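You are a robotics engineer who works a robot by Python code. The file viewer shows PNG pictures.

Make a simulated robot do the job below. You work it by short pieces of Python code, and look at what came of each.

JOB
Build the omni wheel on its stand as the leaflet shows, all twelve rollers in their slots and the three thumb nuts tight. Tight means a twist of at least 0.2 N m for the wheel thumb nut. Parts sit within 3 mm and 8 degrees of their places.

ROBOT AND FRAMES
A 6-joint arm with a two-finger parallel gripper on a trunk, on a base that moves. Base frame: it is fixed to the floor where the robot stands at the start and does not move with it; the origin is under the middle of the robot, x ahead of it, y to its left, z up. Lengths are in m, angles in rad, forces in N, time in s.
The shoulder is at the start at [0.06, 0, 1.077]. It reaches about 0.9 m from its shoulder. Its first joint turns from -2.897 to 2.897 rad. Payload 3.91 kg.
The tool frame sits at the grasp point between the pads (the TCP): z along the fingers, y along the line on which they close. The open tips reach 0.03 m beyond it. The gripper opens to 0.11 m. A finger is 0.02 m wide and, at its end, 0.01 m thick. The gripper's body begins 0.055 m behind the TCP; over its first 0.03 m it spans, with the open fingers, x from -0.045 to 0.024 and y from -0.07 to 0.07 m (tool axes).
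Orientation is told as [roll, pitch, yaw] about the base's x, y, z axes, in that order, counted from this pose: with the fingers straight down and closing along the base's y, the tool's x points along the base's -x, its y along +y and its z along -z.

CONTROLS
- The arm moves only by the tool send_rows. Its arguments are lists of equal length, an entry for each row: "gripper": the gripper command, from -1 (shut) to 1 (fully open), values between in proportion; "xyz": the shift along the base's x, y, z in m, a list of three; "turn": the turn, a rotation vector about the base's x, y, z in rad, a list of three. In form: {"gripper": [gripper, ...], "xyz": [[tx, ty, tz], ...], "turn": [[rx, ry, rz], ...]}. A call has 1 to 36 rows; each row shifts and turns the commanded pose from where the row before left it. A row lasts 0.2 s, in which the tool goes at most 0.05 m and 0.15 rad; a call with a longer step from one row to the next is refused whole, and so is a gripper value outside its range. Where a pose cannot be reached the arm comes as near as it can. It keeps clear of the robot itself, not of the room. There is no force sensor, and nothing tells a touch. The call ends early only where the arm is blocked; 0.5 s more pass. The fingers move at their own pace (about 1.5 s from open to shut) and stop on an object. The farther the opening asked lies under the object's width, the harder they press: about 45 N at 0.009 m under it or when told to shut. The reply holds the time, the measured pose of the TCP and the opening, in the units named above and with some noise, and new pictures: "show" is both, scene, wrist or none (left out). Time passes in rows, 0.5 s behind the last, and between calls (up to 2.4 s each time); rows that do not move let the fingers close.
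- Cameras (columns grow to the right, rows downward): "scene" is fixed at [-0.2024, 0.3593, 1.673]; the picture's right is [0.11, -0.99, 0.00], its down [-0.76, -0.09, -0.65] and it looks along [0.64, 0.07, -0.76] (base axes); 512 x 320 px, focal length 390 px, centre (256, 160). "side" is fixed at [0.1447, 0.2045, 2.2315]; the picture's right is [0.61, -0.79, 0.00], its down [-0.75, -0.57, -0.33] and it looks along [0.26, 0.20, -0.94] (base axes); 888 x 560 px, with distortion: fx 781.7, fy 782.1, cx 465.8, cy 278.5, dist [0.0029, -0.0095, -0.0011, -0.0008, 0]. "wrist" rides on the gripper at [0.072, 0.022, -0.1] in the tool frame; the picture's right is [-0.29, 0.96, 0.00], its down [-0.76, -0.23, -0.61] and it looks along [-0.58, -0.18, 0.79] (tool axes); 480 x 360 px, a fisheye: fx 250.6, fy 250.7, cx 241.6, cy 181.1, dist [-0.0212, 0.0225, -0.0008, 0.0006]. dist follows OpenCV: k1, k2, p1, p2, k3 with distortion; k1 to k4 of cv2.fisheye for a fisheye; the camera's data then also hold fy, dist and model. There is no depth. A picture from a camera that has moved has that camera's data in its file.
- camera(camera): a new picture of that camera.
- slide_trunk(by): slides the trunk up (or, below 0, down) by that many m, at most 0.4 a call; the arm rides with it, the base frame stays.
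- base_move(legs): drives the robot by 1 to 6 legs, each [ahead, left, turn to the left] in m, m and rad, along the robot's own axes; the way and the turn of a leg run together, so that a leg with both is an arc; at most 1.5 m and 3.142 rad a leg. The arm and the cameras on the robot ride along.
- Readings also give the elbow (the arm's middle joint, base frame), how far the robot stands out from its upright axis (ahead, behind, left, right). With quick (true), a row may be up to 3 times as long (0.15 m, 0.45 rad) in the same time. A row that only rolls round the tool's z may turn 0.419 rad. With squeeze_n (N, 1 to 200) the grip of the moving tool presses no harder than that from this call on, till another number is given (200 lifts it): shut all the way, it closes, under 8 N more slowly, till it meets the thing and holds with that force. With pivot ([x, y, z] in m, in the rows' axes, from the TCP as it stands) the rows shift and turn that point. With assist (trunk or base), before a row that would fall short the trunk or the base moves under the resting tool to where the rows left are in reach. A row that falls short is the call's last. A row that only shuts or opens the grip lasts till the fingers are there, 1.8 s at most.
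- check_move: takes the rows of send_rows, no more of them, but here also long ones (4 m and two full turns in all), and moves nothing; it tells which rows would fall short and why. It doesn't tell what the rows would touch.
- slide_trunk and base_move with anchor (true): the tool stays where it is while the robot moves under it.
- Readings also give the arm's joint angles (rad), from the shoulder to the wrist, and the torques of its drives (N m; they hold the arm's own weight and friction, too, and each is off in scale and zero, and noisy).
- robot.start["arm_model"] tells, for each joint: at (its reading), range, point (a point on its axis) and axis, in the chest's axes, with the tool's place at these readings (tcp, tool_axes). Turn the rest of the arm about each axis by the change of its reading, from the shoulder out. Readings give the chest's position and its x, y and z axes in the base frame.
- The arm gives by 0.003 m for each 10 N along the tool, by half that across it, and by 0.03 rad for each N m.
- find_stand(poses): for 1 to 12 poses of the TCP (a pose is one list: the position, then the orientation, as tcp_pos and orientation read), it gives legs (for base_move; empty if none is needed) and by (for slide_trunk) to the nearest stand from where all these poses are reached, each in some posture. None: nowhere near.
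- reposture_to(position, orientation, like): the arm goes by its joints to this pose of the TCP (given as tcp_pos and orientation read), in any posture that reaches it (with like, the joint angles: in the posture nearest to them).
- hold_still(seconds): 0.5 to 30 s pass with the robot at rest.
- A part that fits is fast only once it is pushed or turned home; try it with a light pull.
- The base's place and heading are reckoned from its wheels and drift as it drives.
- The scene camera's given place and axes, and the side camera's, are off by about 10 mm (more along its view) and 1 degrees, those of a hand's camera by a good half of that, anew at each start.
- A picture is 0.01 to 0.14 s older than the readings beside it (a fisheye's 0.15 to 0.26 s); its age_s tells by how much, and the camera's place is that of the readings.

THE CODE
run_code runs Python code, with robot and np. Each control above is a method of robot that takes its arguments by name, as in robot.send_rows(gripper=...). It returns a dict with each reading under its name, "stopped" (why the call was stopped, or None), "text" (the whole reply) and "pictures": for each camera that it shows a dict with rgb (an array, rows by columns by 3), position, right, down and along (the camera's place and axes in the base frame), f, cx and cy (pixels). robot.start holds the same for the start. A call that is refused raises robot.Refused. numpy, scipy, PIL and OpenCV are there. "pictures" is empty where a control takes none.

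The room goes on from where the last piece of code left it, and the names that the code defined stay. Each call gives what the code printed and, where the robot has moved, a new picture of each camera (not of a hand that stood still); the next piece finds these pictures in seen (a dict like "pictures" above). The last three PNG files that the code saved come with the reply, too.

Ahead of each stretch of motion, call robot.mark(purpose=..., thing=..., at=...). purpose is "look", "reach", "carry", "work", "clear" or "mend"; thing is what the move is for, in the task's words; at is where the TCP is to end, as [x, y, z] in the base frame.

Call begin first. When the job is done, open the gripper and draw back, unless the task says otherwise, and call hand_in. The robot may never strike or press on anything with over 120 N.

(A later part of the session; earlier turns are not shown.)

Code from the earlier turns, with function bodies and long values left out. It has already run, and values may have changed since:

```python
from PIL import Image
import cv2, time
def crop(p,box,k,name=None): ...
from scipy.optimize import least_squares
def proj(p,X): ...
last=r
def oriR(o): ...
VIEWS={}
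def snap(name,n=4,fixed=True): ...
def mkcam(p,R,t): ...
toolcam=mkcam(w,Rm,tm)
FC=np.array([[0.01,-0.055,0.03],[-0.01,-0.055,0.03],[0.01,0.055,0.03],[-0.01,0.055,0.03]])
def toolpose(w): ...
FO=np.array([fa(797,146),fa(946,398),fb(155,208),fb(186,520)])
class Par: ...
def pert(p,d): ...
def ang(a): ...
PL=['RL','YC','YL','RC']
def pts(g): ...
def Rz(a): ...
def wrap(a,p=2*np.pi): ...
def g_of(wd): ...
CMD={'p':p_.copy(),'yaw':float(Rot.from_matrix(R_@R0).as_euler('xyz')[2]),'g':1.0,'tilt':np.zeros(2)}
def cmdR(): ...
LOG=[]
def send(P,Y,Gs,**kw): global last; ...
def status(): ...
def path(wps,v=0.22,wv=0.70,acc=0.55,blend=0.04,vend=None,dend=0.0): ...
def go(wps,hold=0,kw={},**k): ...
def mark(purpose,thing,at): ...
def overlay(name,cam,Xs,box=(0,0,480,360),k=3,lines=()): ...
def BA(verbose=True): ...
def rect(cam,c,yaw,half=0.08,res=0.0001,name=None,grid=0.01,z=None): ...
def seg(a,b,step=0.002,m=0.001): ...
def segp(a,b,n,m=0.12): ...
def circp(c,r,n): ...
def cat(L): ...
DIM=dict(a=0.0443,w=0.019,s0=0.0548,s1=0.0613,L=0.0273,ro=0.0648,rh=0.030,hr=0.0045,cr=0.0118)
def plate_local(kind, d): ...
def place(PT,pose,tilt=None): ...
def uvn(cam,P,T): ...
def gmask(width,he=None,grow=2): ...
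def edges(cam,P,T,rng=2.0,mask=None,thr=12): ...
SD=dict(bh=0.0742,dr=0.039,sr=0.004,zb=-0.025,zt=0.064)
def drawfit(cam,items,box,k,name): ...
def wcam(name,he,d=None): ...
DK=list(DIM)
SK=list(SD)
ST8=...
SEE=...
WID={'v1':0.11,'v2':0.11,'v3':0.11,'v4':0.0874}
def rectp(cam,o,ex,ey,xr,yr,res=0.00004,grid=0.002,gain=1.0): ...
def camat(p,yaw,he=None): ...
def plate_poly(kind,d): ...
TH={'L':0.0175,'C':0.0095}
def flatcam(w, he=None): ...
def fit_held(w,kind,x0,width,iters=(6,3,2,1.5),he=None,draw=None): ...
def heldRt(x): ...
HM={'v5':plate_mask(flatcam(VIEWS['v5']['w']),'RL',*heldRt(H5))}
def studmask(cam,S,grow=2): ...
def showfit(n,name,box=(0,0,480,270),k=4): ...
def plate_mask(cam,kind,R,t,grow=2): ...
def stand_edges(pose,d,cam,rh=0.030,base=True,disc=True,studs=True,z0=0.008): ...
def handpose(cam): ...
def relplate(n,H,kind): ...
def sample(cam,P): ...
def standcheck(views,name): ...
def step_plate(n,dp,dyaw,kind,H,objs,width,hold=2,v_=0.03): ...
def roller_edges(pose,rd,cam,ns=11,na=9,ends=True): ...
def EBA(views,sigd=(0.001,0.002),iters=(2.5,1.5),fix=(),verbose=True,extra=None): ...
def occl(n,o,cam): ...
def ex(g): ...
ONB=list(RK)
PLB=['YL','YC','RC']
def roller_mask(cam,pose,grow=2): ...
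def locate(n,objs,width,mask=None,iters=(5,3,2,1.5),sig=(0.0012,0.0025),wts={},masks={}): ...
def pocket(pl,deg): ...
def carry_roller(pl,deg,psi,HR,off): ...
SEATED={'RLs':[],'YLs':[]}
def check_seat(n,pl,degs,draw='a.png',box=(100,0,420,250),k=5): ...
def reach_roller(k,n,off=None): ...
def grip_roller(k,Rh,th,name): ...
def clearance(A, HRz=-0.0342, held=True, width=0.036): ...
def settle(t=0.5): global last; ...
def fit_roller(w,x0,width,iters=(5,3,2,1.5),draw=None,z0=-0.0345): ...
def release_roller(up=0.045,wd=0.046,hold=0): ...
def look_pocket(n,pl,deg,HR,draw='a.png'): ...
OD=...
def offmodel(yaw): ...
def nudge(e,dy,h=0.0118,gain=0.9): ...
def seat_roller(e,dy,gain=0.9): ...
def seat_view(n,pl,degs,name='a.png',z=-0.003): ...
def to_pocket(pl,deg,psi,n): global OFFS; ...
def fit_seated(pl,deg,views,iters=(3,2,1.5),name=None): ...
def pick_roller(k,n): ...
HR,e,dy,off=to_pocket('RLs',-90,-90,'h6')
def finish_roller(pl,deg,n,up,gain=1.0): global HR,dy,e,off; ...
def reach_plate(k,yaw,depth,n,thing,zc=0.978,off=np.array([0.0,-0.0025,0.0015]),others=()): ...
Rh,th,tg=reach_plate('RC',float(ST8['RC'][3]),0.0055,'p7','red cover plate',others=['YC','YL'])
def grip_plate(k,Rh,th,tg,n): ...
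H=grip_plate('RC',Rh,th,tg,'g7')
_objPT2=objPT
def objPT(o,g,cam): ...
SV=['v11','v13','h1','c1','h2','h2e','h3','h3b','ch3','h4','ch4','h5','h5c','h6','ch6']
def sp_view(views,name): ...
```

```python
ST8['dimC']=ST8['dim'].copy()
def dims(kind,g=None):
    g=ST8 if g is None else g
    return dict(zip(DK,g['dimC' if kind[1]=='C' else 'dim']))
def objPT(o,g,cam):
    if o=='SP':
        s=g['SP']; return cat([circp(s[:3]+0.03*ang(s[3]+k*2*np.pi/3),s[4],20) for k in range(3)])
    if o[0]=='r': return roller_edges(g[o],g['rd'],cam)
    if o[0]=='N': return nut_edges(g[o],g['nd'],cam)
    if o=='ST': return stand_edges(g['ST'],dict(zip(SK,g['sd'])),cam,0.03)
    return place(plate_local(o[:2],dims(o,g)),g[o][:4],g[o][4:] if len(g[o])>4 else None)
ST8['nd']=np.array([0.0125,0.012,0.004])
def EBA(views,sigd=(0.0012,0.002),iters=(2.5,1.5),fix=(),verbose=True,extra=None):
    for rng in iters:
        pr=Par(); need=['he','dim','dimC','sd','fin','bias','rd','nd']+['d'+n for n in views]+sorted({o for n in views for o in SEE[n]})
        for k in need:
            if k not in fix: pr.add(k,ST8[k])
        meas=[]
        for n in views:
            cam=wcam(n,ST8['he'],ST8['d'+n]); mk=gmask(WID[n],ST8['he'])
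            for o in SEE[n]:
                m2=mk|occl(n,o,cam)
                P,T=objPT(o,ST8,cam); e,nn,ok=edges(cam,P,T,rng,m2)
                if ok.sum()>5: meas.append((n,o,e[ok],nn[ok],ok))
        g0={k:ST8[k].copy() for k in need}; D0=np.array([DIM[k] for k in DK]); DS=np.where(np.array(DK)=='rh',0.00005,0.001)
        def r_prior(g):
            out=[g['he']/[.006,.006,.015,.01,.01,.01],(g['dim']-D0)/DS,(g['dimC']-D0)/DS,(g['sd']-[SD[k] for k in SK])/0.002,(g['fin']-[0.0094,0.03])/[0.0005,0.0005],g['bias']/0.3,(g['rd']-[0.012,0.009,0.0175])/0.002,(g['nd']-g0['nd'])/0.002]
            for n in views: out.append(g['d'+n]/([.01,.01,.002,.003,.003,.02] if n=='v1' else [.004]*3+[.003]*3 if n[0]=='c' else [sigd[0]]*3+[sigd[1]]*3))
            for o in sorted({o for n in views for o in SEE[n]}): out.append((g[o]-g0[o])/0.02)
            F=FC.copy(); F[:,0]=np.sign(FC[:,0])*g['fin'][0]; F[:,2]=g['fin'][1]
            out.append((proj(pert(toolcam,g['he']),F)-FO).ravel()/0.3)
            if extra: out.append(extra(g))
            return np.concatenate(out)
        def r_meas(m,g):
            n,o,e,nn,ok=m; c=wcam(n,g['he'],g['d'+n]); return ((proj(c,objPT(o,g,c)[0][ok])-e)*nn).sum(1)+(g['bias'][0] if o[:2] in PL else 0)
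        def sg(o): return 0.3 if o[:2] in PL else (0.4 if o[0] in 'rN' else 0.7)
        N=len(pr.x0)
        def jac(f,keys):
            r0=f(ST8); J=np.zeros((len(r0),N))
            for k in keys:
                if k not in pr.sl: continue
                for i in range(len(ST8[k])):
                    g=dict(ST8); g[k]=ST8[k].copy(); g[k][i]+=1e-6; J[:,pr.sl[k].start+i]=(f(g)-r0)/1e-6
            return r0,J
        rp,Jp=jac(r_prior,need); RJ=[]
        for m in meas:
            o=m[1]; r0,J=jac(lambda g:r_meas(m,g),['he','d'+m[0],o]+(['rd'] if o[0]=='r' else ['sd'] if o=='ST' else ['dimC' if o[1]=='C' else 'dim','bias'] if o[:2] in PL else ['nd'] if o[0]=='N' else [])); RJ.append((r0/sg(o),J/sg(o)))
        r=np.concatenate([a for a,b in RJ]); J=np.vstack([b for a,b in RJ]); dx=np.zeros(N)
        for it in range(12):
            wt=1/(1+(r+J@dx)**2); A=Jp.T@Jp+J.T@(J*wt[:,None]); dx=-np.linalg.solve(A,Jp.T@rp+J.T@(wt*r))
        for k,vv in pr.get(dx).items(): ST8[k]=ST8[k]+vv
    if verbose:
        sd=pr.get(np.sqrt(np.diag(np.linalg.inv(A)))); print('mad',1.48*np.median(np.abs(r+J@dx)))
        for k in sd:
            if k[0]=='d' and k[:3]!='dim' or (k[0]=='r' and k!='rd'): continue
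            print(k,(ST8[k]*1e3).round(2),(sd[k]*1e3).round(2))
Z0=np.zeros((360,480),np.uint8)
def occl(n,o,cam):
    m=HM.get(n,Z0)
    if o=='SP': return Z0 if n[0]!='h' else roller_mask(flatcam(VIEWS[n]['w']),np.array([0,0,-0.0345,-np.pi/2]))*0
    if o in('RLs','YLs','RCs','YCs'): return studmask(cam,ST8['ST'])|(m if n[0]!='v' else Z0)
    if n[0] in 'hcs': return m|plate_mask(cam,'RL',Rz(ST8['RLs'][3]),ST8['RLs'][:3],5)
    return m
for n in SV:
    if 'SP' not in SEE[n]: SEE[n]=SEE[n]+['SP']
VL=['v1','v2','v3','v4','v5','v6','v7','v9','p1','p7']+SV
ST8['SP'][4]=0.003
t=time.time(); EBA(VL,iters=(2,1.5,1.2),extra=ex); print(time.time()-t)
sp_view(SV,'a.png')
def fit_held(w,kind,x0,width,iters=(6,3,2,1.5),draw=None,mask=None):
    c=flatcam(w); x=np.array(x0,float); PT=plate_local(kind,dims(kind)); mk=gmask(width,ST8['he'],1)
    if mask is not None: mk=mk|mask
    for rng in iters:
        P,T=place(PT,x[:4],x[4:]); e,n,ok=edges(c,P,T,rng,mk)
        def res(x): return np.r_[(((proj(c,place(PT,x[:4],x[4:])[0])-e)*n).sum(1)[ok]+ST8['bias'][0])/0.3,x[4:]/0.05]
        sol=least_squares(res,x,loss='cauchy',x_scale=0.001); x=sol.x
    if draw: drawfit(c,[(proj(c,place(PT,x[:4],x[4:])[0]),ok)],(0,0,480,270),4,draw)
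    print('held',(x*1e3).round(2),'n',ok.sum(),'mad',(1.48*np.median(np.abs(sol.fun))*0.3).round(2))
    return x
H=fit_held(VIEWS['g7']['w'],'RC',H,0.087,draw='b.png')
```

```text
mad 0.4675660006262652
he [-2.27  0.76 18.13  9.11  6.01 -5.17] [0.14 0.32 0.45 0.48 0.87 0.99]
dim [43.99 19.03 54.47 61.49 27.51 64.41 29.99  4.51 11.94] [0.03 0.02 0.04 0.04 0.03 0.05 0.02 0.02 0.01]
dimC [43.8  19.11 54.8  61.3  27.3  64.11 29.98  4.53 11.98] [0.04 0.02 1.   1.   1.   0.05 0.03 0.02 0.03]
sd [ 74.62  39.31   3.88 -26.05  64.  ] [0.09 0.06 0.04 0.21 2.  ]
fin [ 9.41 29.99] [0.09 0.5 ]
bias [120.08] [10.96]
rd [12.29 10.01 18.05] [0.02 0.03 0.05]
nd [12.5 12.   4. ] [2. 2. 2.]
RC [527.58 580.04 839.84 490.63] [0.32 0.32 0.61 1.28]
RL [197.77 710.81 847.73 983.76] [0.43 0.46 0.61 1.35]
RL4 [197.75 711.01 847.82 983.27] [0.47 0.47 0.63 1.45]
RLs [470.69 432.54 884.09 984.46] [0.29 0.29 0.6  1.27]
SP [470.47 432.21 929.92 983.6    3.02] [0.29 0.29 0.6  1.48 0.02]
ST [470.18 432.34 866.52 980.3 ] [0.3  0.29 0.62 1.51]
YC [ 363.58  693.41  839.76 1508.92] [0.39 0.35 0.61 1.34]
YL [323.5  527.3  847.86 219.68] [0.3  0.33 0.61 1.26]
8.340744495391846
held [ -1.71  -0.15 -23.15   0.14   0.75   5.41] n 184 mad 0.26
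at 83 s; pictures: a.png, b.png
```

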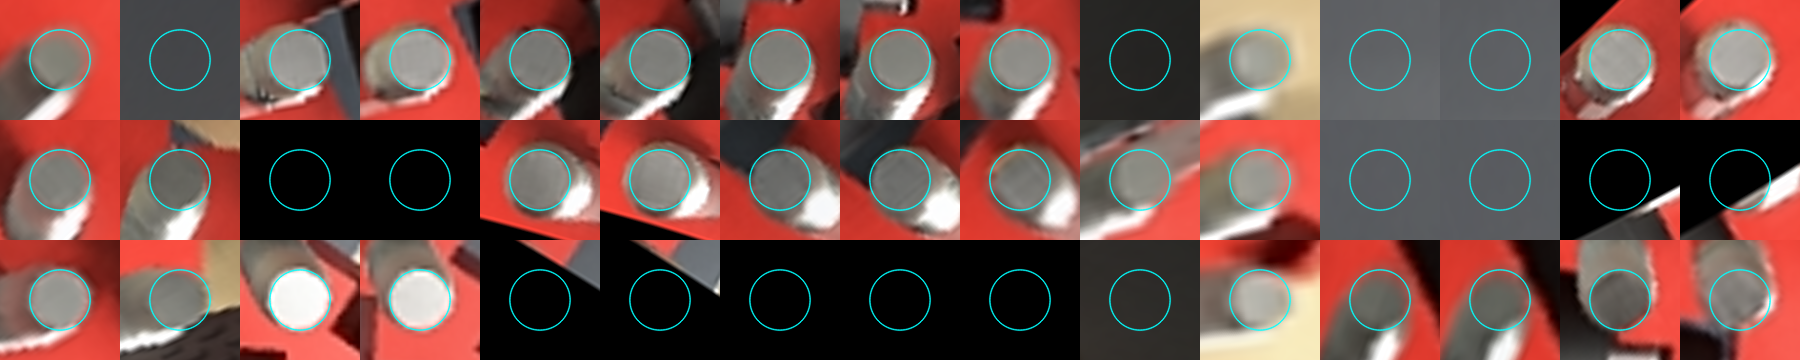

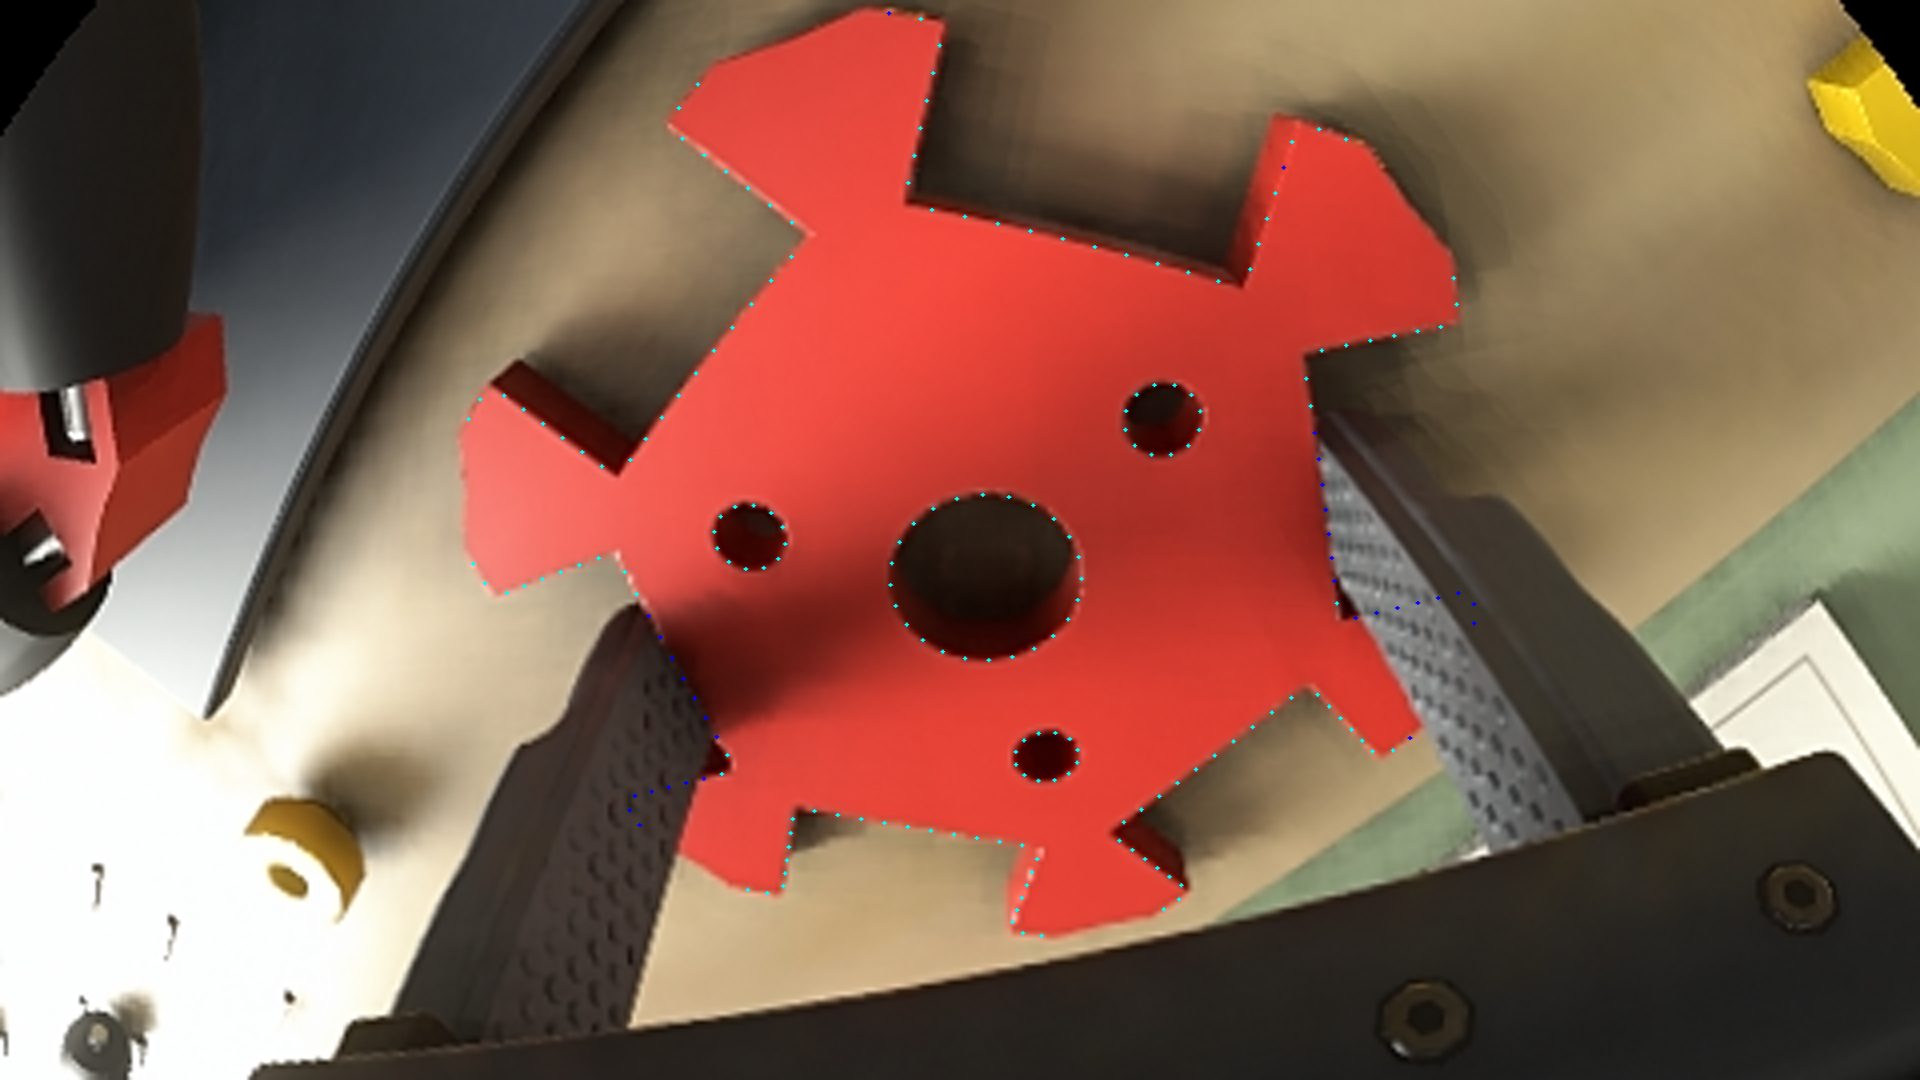

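```python
def to_studs(kind,H,turn_k,thing,zfinal,gap=0.004):
    sp=ST8['SP']; yaw=sp[3]+turn_k*2*np.pi/3-H[3]; off=offmodel(yaw); bot=H[2]-TH[kind[1]]
    hov=np.r_[sp[:2],sp[2]+gap-bot]-Rz(yaw)@np.r_[H[:2],0]-off; p0=CMD['p'].copy(); g=CMD['g']; y0=CMD['yaw']
    mark('carry',thing,np.r_[sp[:2],zfinal-bot]); zc=hov[2]+0.018; a=p0[:2]; b=hov[:2]; Dd=np.linalg.norm(b-a); f=max(0,(Dd-0.135)/Dd)
    wps=[(np.r_[a,p0[2]+0.06],y0,g),(np.r_[a+(b-a)*f,zc],y0+(yaw-y0)*max(f,0.25),g),(np.r_[b,zc],yaw,g),(hov,yaw,g)]
    A=path(wps,blend=0.02,vend=0.04,dend=0.006,v=0.2); print(A)
    for qq in A:
        d=np.linalg.norm(qq[:2]-sp[:2]); zb=qq[2]+bot
        assert d>0.143 or zb>ZTOP+0.008; assert d>0.108 or zb>sp[2]
    go(wps,blend=0.02,vend=0.04,dend=0.006,v=0.2,hold=3)
def look_plate(n,kind,H,under,draw='a.png'):
    v=snap(n,fixed=False); wd=last['grip_width']; H=fit_held(v['w'],kind,H,wd,iters=(3,2,1.5))
    hm=plate_mask(flatcam(v['w']),kind,*heldRt(H)); cam=wcam(n,ST8['he']); pm=plate_mask(cam,under[:2],Rz(ST8[under][3]),ST8[under][:3],8)
    rm=studmask(cam,ST8['ST'],3)
    for pl in SEATED:
        for dg in SEATED[pl]:
            if pl[0]==under[0]:
                c,phi=pocket(pl,dg); rm=rm|roller_mask(cam,np.r_[c-[0,0,0.003],phi+np.pi/2],2)
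    others=ONB+PLB; masks={o:(lambda c:pm|rm) for o in others}; masks[under]=lambda c:rm
    Rh,th=locate(n,[under]+others,wd,hm,masks=masks,wts={o:0.5 for o in others})
    Rp,tp=heldRt(H); R=Rh@Rp; sp=ST8['SP']; e=th+Rh@(tp+Rp@[0,0,-TH[kind[1]]])-sp[:3]; dy=wrap(np.arctan2(R[1,0],R[0,0])-sp[3],2*np.pi/3)
    print('bottom centre minus stud tips',(e*1e3).round(2),'dyaw',round(dy*1e3,1),'tilt',(R[:2,2]*1e3).round(1))
    if draw:
        cam=wcam(n,ST8['he'],ST8['d'+n]); it=[]
        for o in [under]+others:
            P,T=objPT(o,ST8,cam); ok=edges(cam,P,T,1.5,hm|gmask(wd)|masks[o](cam))[2]; it.append((proj(cam,P)[ok],ok[ok]))
        it.append((proj(cam,objPT('SP',ST8,cam)[0]),[False]*60)); drawfit(cam,it,(0,0,480,260),4,draw)
    return H,e,dy,th-VIEWS[n]['cmd'][0]
ZTOP=0.893
to_studs('RC',H,0,'red cover plate',ST8['RLs'][2])
H,e,dy,off=look_plate('k1','RC',H,'RLs')
```

```text
[[0.5275 0.5823 0.8768 0.4912 0.3818]
 [0.5274 0.582  0.9103 0.4927 0.3818]
 [0.5242 0.5737 0.9477 0.5424 0.3818]
 [0.5173 0.5557 0.9797 0.6289 0.3818]
 [0.5036 0.5201 0.9826 0.7362 0.3818]
 [0.4898 0.4842 0.9826 0.8416 0.3818]
 [0.4763 0.4493 0.9826 0.9438 0.3818]
 [0.4711 0.4358 0.9722 0.9835 0.3818]
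 [0.4711 0.4358 0.9646 0.9835 0.3818]]
t 85.3 cmd [0.4711 0.4358 0.9646] 0.9835 | cam-cmd mm [-0.83 -0.8   0.59] rot mrad [ 0.5 -3.  -2.1] | read-cmd [-1.2 -1.3  0.8] grip 0.087
   q [0.033, 0.494, 0.0, 1.784, -0.003, 0.862, 0.003] tau [-0.27, -11.9, 0.09, -6.19, -0.16, -0.07, 0.17] chest z 1.0768
held [ -1.82  -0.12 -23.13   1.48   1.74   5.16] n 180 mad 0.42
locate k1 [-0.14 -0.87  0.25 -0.31 -1.52  0.22] n [14, 21, 39, 40, 40, 34, 6, 191, 106] mad 0.15 hand-cmd [-0.85 -1.68  0.91]
bottom centre minus stud tips [-0.98  0.27  2.96] dyaw -0.5 tilt [-0.2  3.1]
at 85 s; pictures: scene, wrist, side, a.png
```

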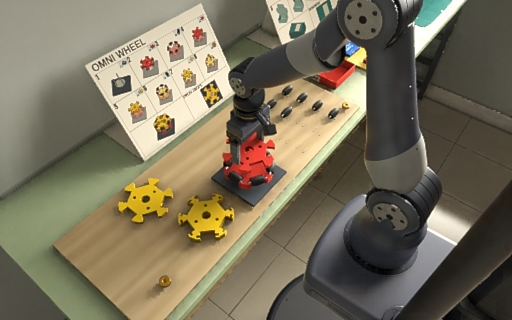

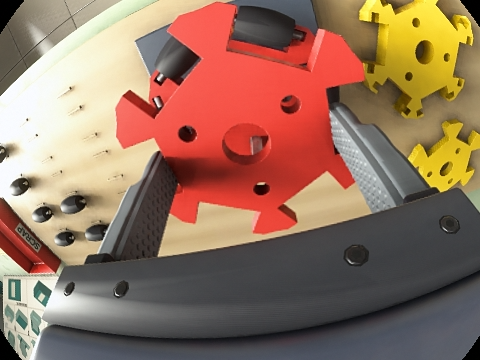

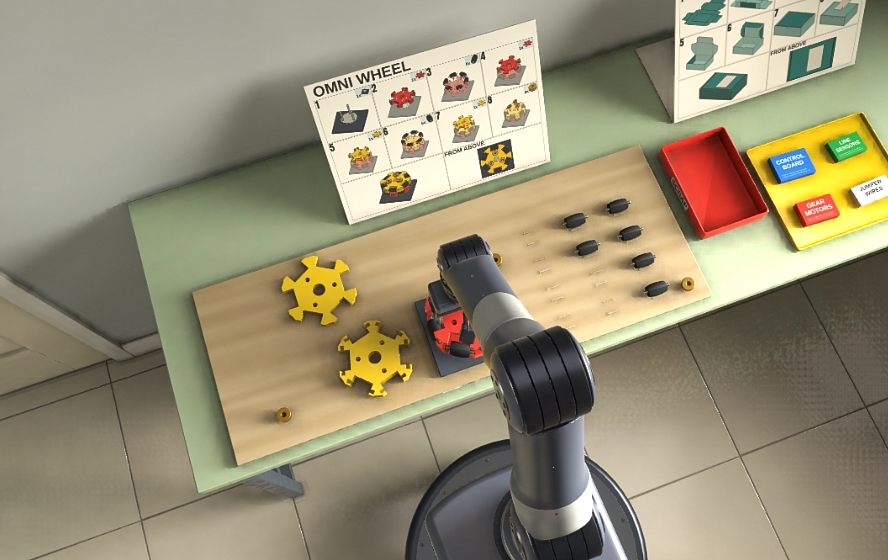

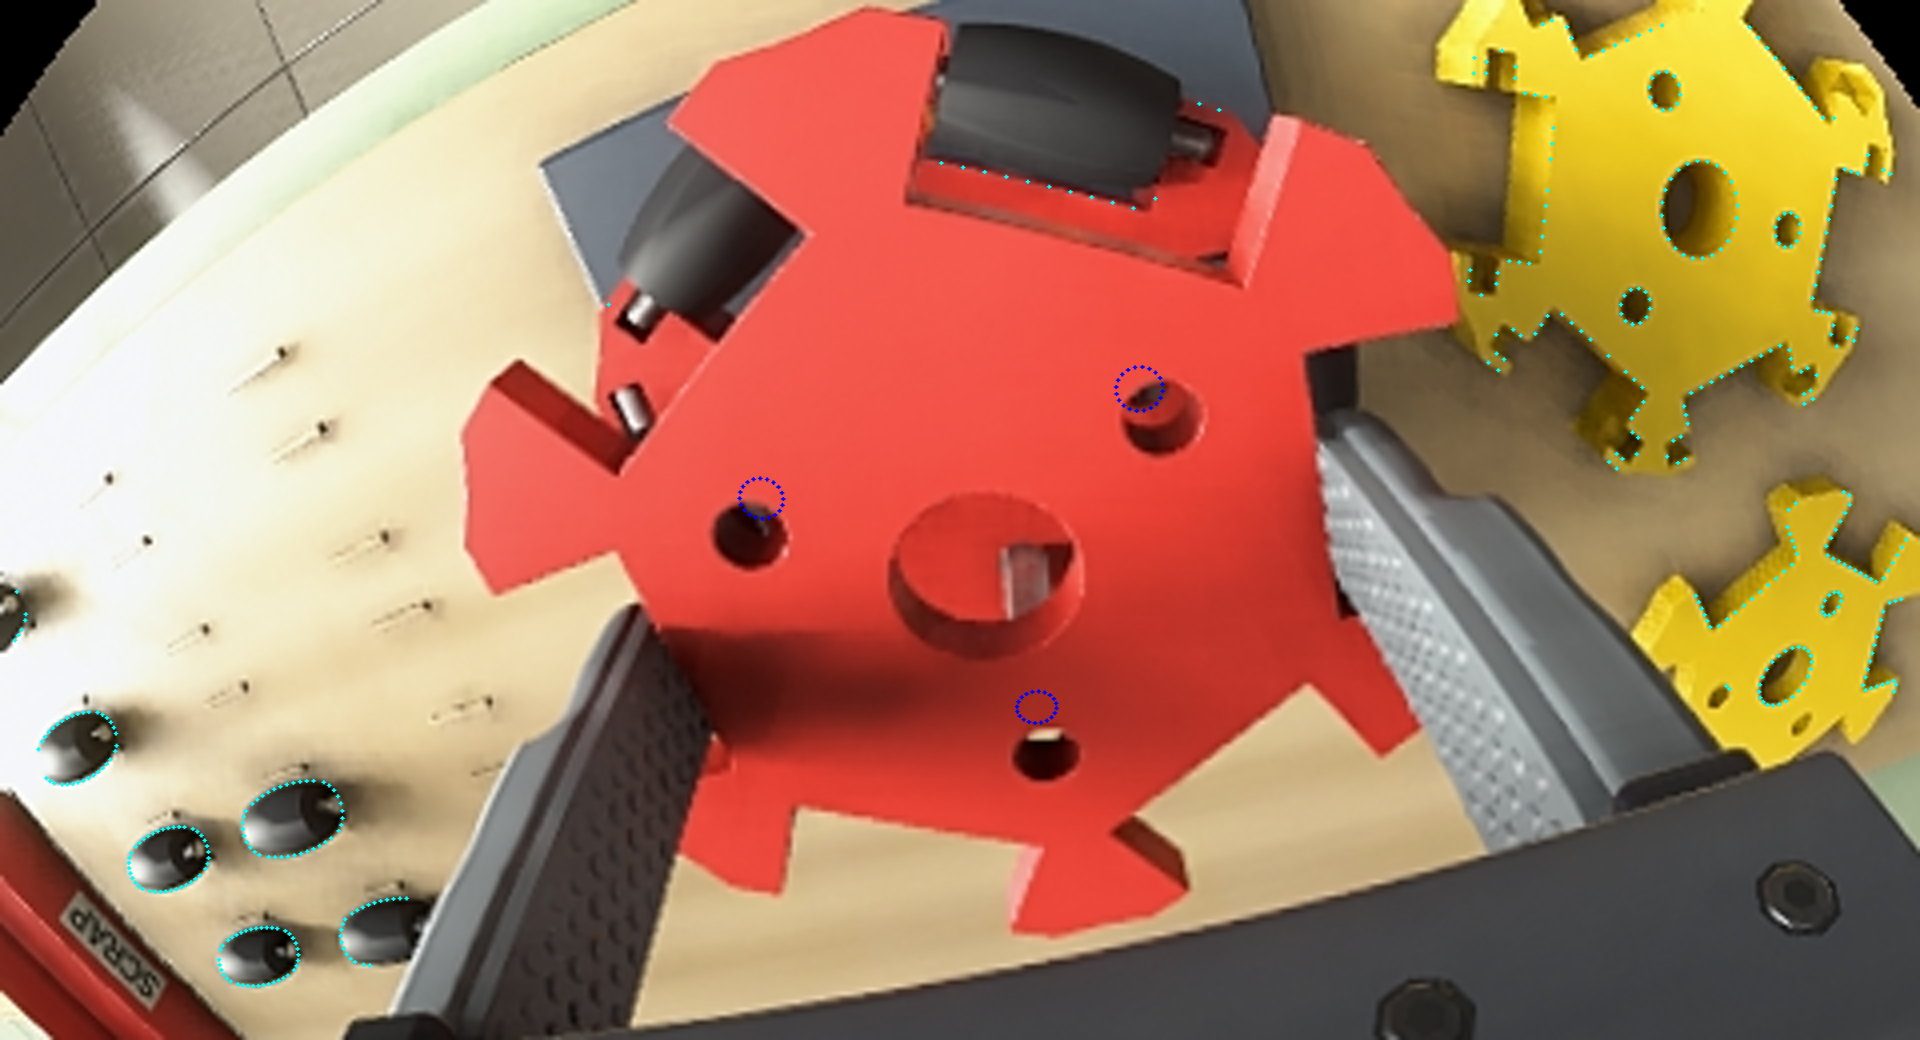

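```python
def feed(e,dy,off,depth=0.006,gain=1.0):
    p=CMD['p']-gain*np.r_[e[:2],0]; y=CMD['yaw']-0.8*dy; h=e[2]; t0=np.array(last['joint torques'])
    P=[p+[0,0,t-h] for t in(min(h,0.002),0.0005,-0.002,-depth,-depth)]
    send(P,[y]*5,[CMD['g']]*5); status()
    lag=0.5*(last['tcp_pos'][2]+LOG[-1]['cam'][0][2])-CMD['p'][2]-off[2]; dt=np.array(last['joint torques'])-t0
    print('short by about %.1f mm'%(lag*1e3),'dtau',dt.round(2)); return lag,dt
lag,dt=feed(e,dy,off)
assert lag<0.0025 and dt[1]<3
zt=ST8['RLs'][2]+0.009+0.030-0.002
go([(np.r_[CMD['p'][:2],zt],CMD['yaw'],CMD['g'])],v=0.06,vend=0.02,dend=0.003,hold=2)
v=snap('k1b',fixed=False); H=fit_held(v['w'],'RC',H,0.087,iters=(3,2,1.5),mask=studmask(wcam('k1b',ST8['he']),ST8['ST'],4))
crop(v['w'],(60,0,440,260),4,'a.png');
```

```text
t 86.4 cmd [0.4721 0.4355 0.9556] 0.9839 | cam-cmd mm [ 0.69 -1.94 -0.4 ] rot mrad [ 1.3 -3.1 -2.3] | read-cmd [-0.7 -1.8  0.1] grip 0.087
   q [0.037, 0.513, 0.0, 1.791, -0.003, 0.834, 0.0] tau [0.31, -12.17, 0.39, -5.34, -0.15, -0.11, 0.03] chest z 1.0768
short by about -1.1 mm dtau [ 0.58 -0.27  0.3   0.85  0.01 -0.04 -0.14]
t 87.7 cmd [0.4721 0.4355 0.9211] 0.9839 | cam-cmd mm [ 0.41 -0.9   1.75] rot mrad [ 5.  -1.7 -1.4] | read-cmd [-0.7 -3.4  2.8] grip 0.087
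   q [0.04, 0.586, 0.0, 1.812, 0.002, 0.738, -0.007] tau [0.25, -10.27, 0.49, -3.1, -0.48, 0.18, 0.16] chest z 1.0769
held [ -1.86  -0.12 -22.93  -0.74   0.96   5.56] n 135 mad 0.25
at 88 s; pictures: scene, wrist, side, a.png
```

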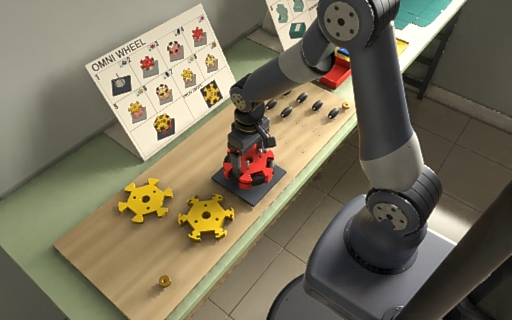

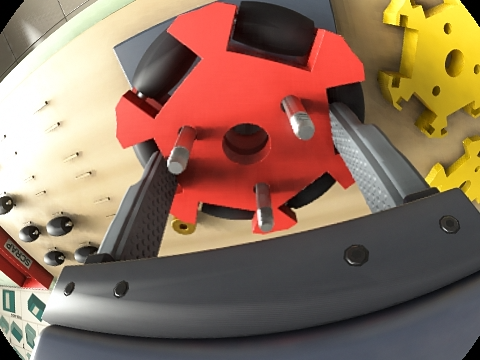

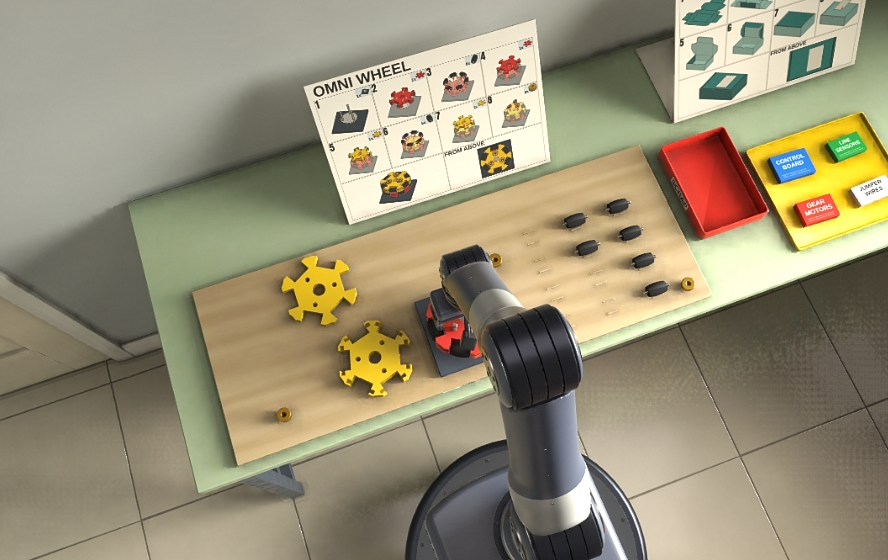

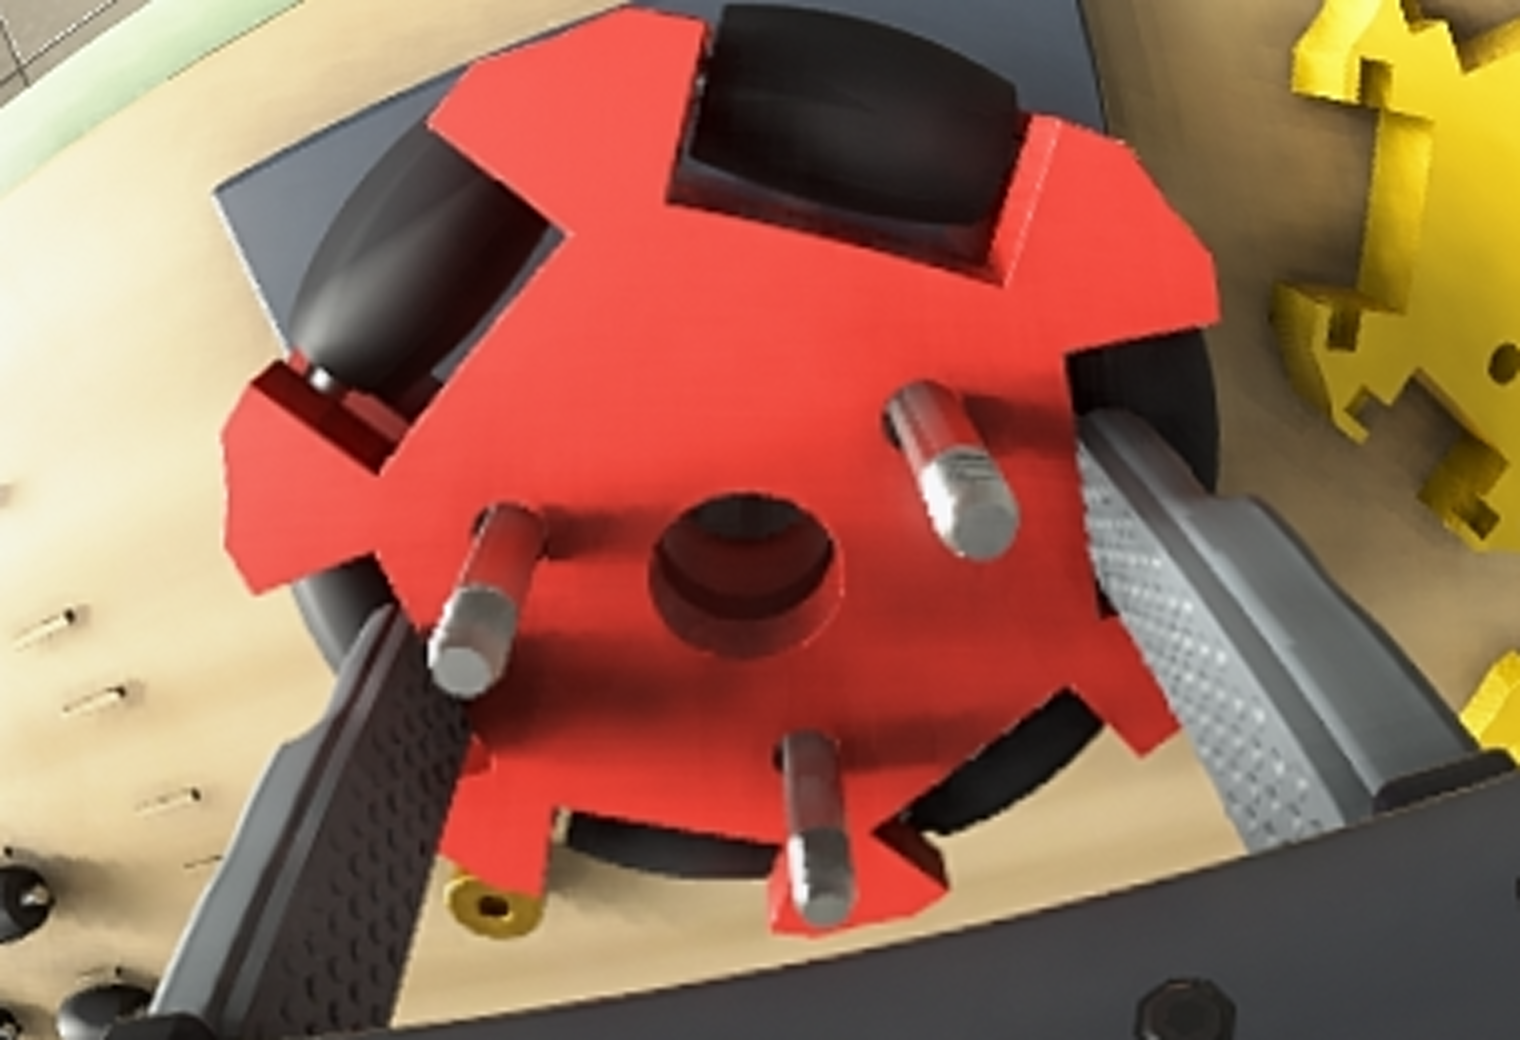

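```python
p0=CMD['p'].copy(); mark('clear','red cover plate',p0+[0,0,0.055]); g=g_of(0.096)
A=path([(p0+[0,0,0.055],CMD['yaw'],g)]); A[:,4]=g
A=np.vstack([np.r_[p0,CMD['yaw'],g],A,A[-1],A[-1]]); send(A[:,:3],A[:,3],A[:,4]); status()
def check_plate(n,kind,under,draw='a.png'):
    v=snap(n,fixed=False); wd=last['grip_width']; cam=wcam(n,ST8['he']); pm=plate_mask(cam,under[:2],Rz(ST8[under][3]),ST8[under][:3]+[0,0,0.01],14); sm=studmask(cam,ST8['ST'],3)
    others=ONB+PLB; Rh,th=locate(n,['SP']+others,wd,None,masks={o:(lambda c:pm) for o in others},wts={o:0.5 for o in others})
    t0=Rh.T@(ST8[under][:3]+[0,0,TH[kind[1]]]-th); y0=ST8['SP'][3]-np.arctan2(Rh[1,0],Rh[0,0])
    Hh=fit_held(v['w'],kind,np.r_[t0,y0,0,0],wd,mask=sm,draw=draw); Rp,tp=heldRt(Hh); R=Rh@Rp; c=th+Rh@tp
    print(kind,'top centre minus lower top',((c-ST8[under][:3])*1e3).round(2),'tilt',(R[:2,2]*1e3).round(1),'dyaw',round(1e3*wrap(np.arctan2(R[1,0],R[0,0])-ST8['SP'][3],2*np.pi/3),1))
    return np.r_[c,np.arctan2(R[1,0],R[0,0])]
ST8['RCs']=check_plate('c7','RC','RLs')
```

```text
t 89.3 cmd [0.4721 0.4355 0.9761] 0.9839 | cam-cmd mm [-1.2  -2.76  0.92] rot mrad [-0.7 -0.6  0.7] | read-cmd [-0.2 -2.2  1.7] grip 0.0961
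   q [0.038, 0.468, 0.0, 1.775, -0.002, 0.899, -0.005] tau [0.06, -10.24, 0.53, -5.86, -0.13, 0.02, 0.05] chest z 1.0768
locate c7 [-0.71 -0.64  0.69  0.61 -1.21 -1.28] n [52, 13, 39, 39, 40, 36, 16, 198, 102] mad 0.15 hand-cmd [-1.75 -3.41  1.69]
held [ -0.4   -0.22 -80.03   0.74 -20.41 -42.19] n 167 mad 0.2
RC top centre minus lower top [-0.2  -0.92 13.66] tilt [-42.2 -23.7] dyaw 0.9
at 89 s; pictures: scene, wrist, side, a.png
```

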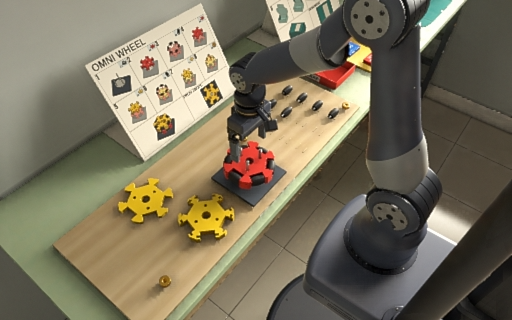

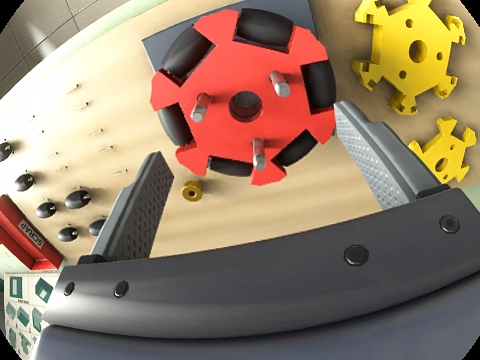

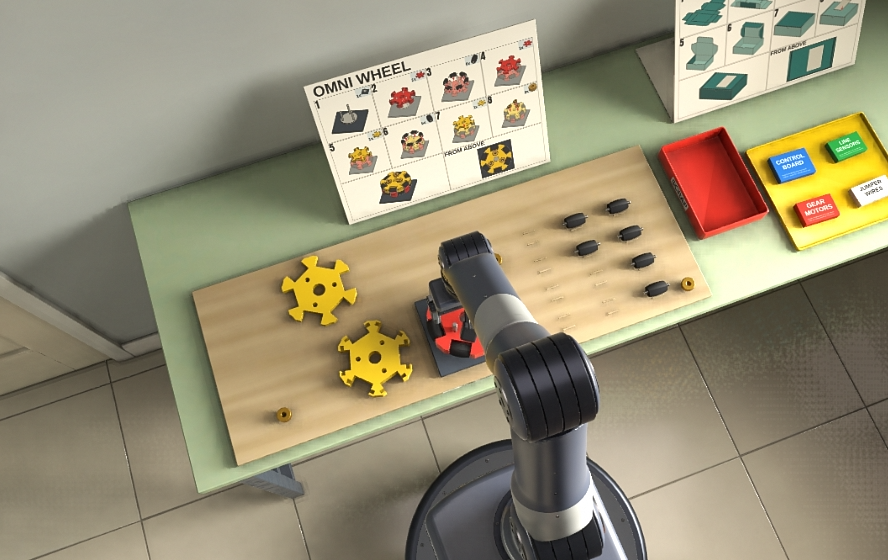

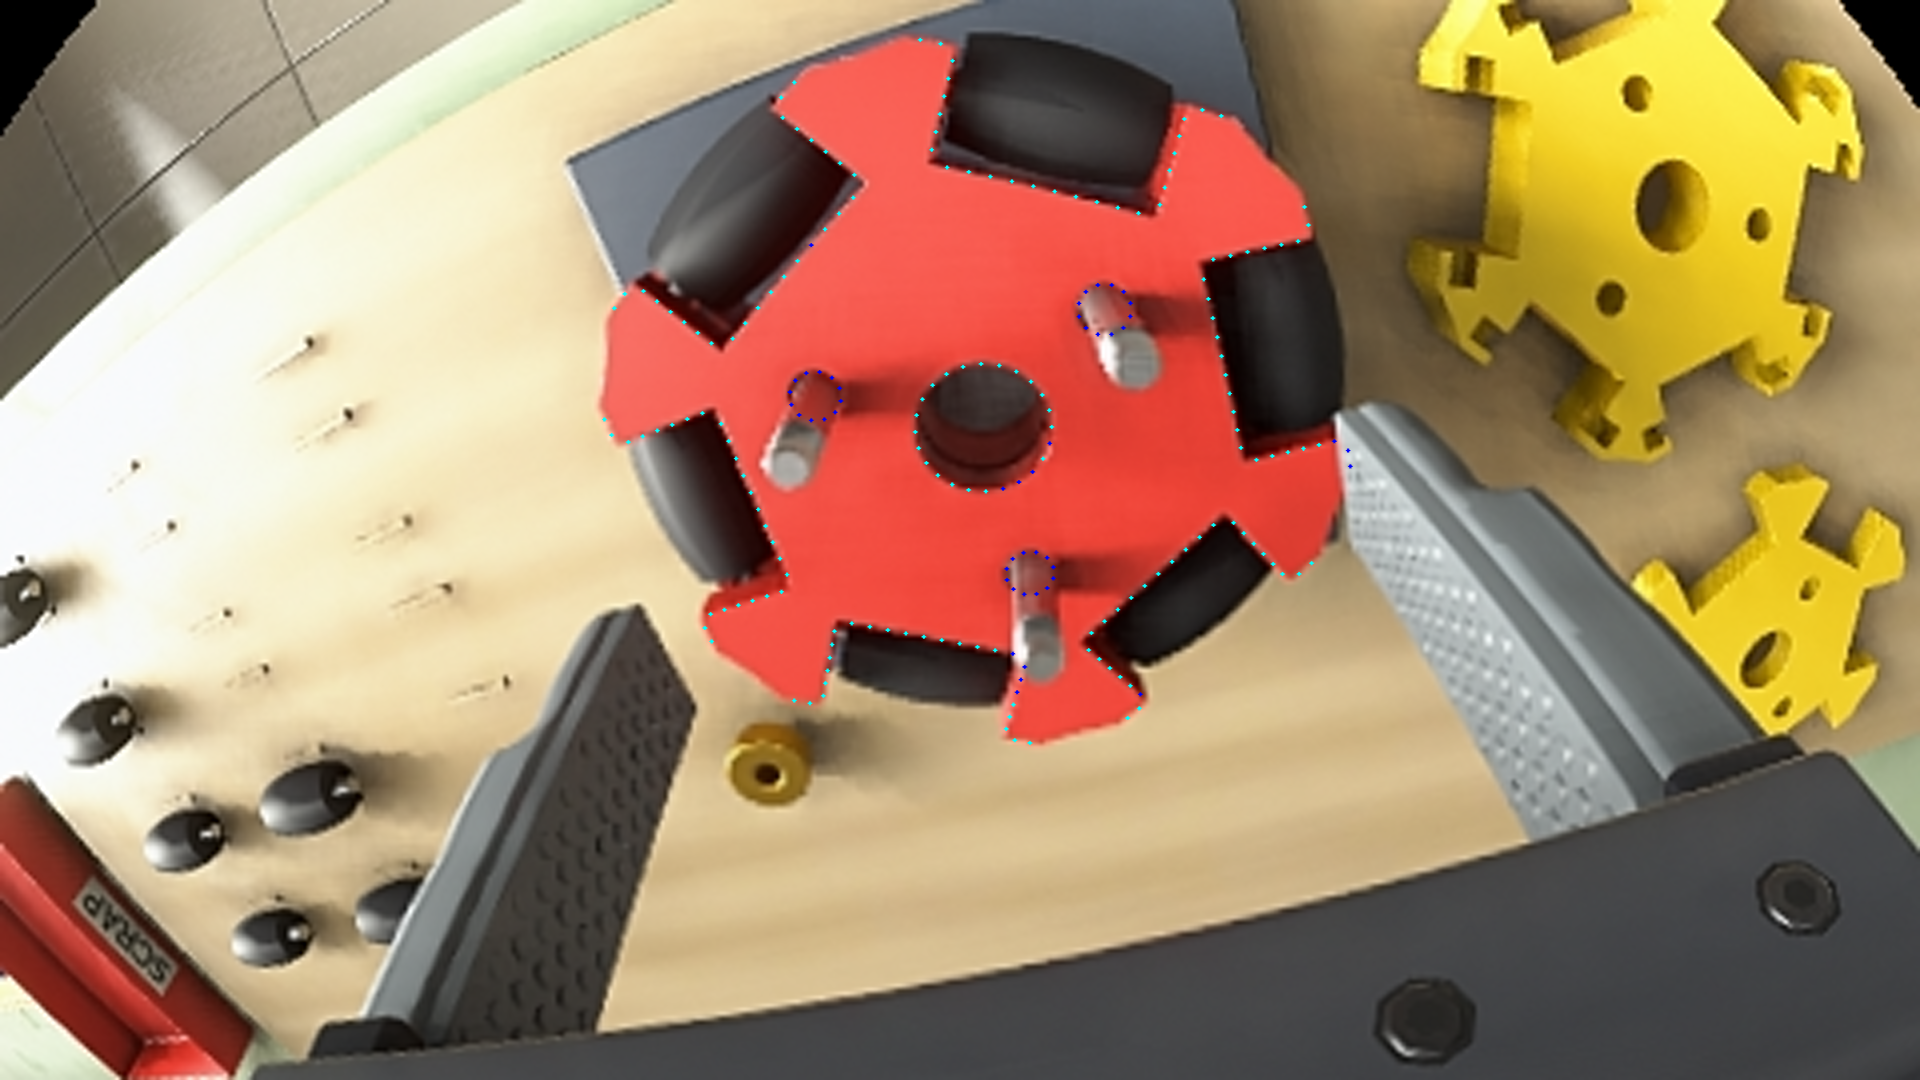

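```python
sp=ST8['SP']; yaw=CMD['yaw']; off=np.array([-0.0005,-0.002,0.0012])
c=np.r_[sp[:2],0]+0.055*ang(sp[3])-0.004*ang(sp[3]+np.pi/2)-off; t=ang(sp[3]+np.radians(60))
mark('mend','red cover plate',c+off+[0,0,0.924]); g=g_of(0.004)
A=path([(c+[0,0,0.972],yaw,g),(c+[0,0,0.933],yaw,g)],v=0.09,blend=0.02); A[:,4]=g
B=np.array([np.r_[c+[0,0,z]+t*s,yaw,g] for z,s in[(0.929,0),(0.9275,0.0008),(0.9265,0.002),(0.926,0.003),(0.926,0.003),(0.926,0.003)]])
A=np.vstack([A,B]); print(A)
send(A[:,:3],A[:,3],A[:,4]); status()
v=snap('m1',fixed=False); crop(v['w'],(60,0,440,260),4,'a.png');
```

```text
[[ 0.479   0.4445  0.975   0.9839 -0.9273]
 [ 0.4887  0.4569  0.9734  0.9839 -0.9273]
 [ 0.4982  0.4692  0.9706  0.9839 -0.9273]
 [ 0.5042  0.477   0.9589  0.9839 -0.9273]
 [ 0.5048  0.4778  0.9432  0.9839 -0.9273]
 [ 0.5048  0.4778  0.9318  0.9839 -0.9273]
 [ 0.5048  0.4778  0.9278  0.9839 -0.9273]
 [ 0.5044  0.4785  0.9263  0.9839 -0.9273]
 [ 0.5039  0.4796  0.9253  0.9839 -0.9273]
 [ 0.5034  0.4805  0.9248  0.9839 -0.9273]
 [ 0.5034  0.4805  0.9248  0.9839 -0.9273]
 [ 0.5034  0.4805  0.9248  0.9839 -0.9273]]
t 91.8 cmd [0.5034 0.4805 0.9248] 0.9839 | cam-cmd mm [ 0.76 -4.59  6.35] rot mrad [-9.2 -6.5 -1.2] | read-cmd [-0.2 -4.8  6.4] grip 0.0051
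   q [0.04, 0.675, 0.0, 1.611, -0.012, 0.859, 0.002] tau [-1.61, -8.62, 0.42, -4.17, 0.47, -0.85, 0.16] chest z 1.0766
at 92 s; pictures: scene, wrist, side, a.png
```

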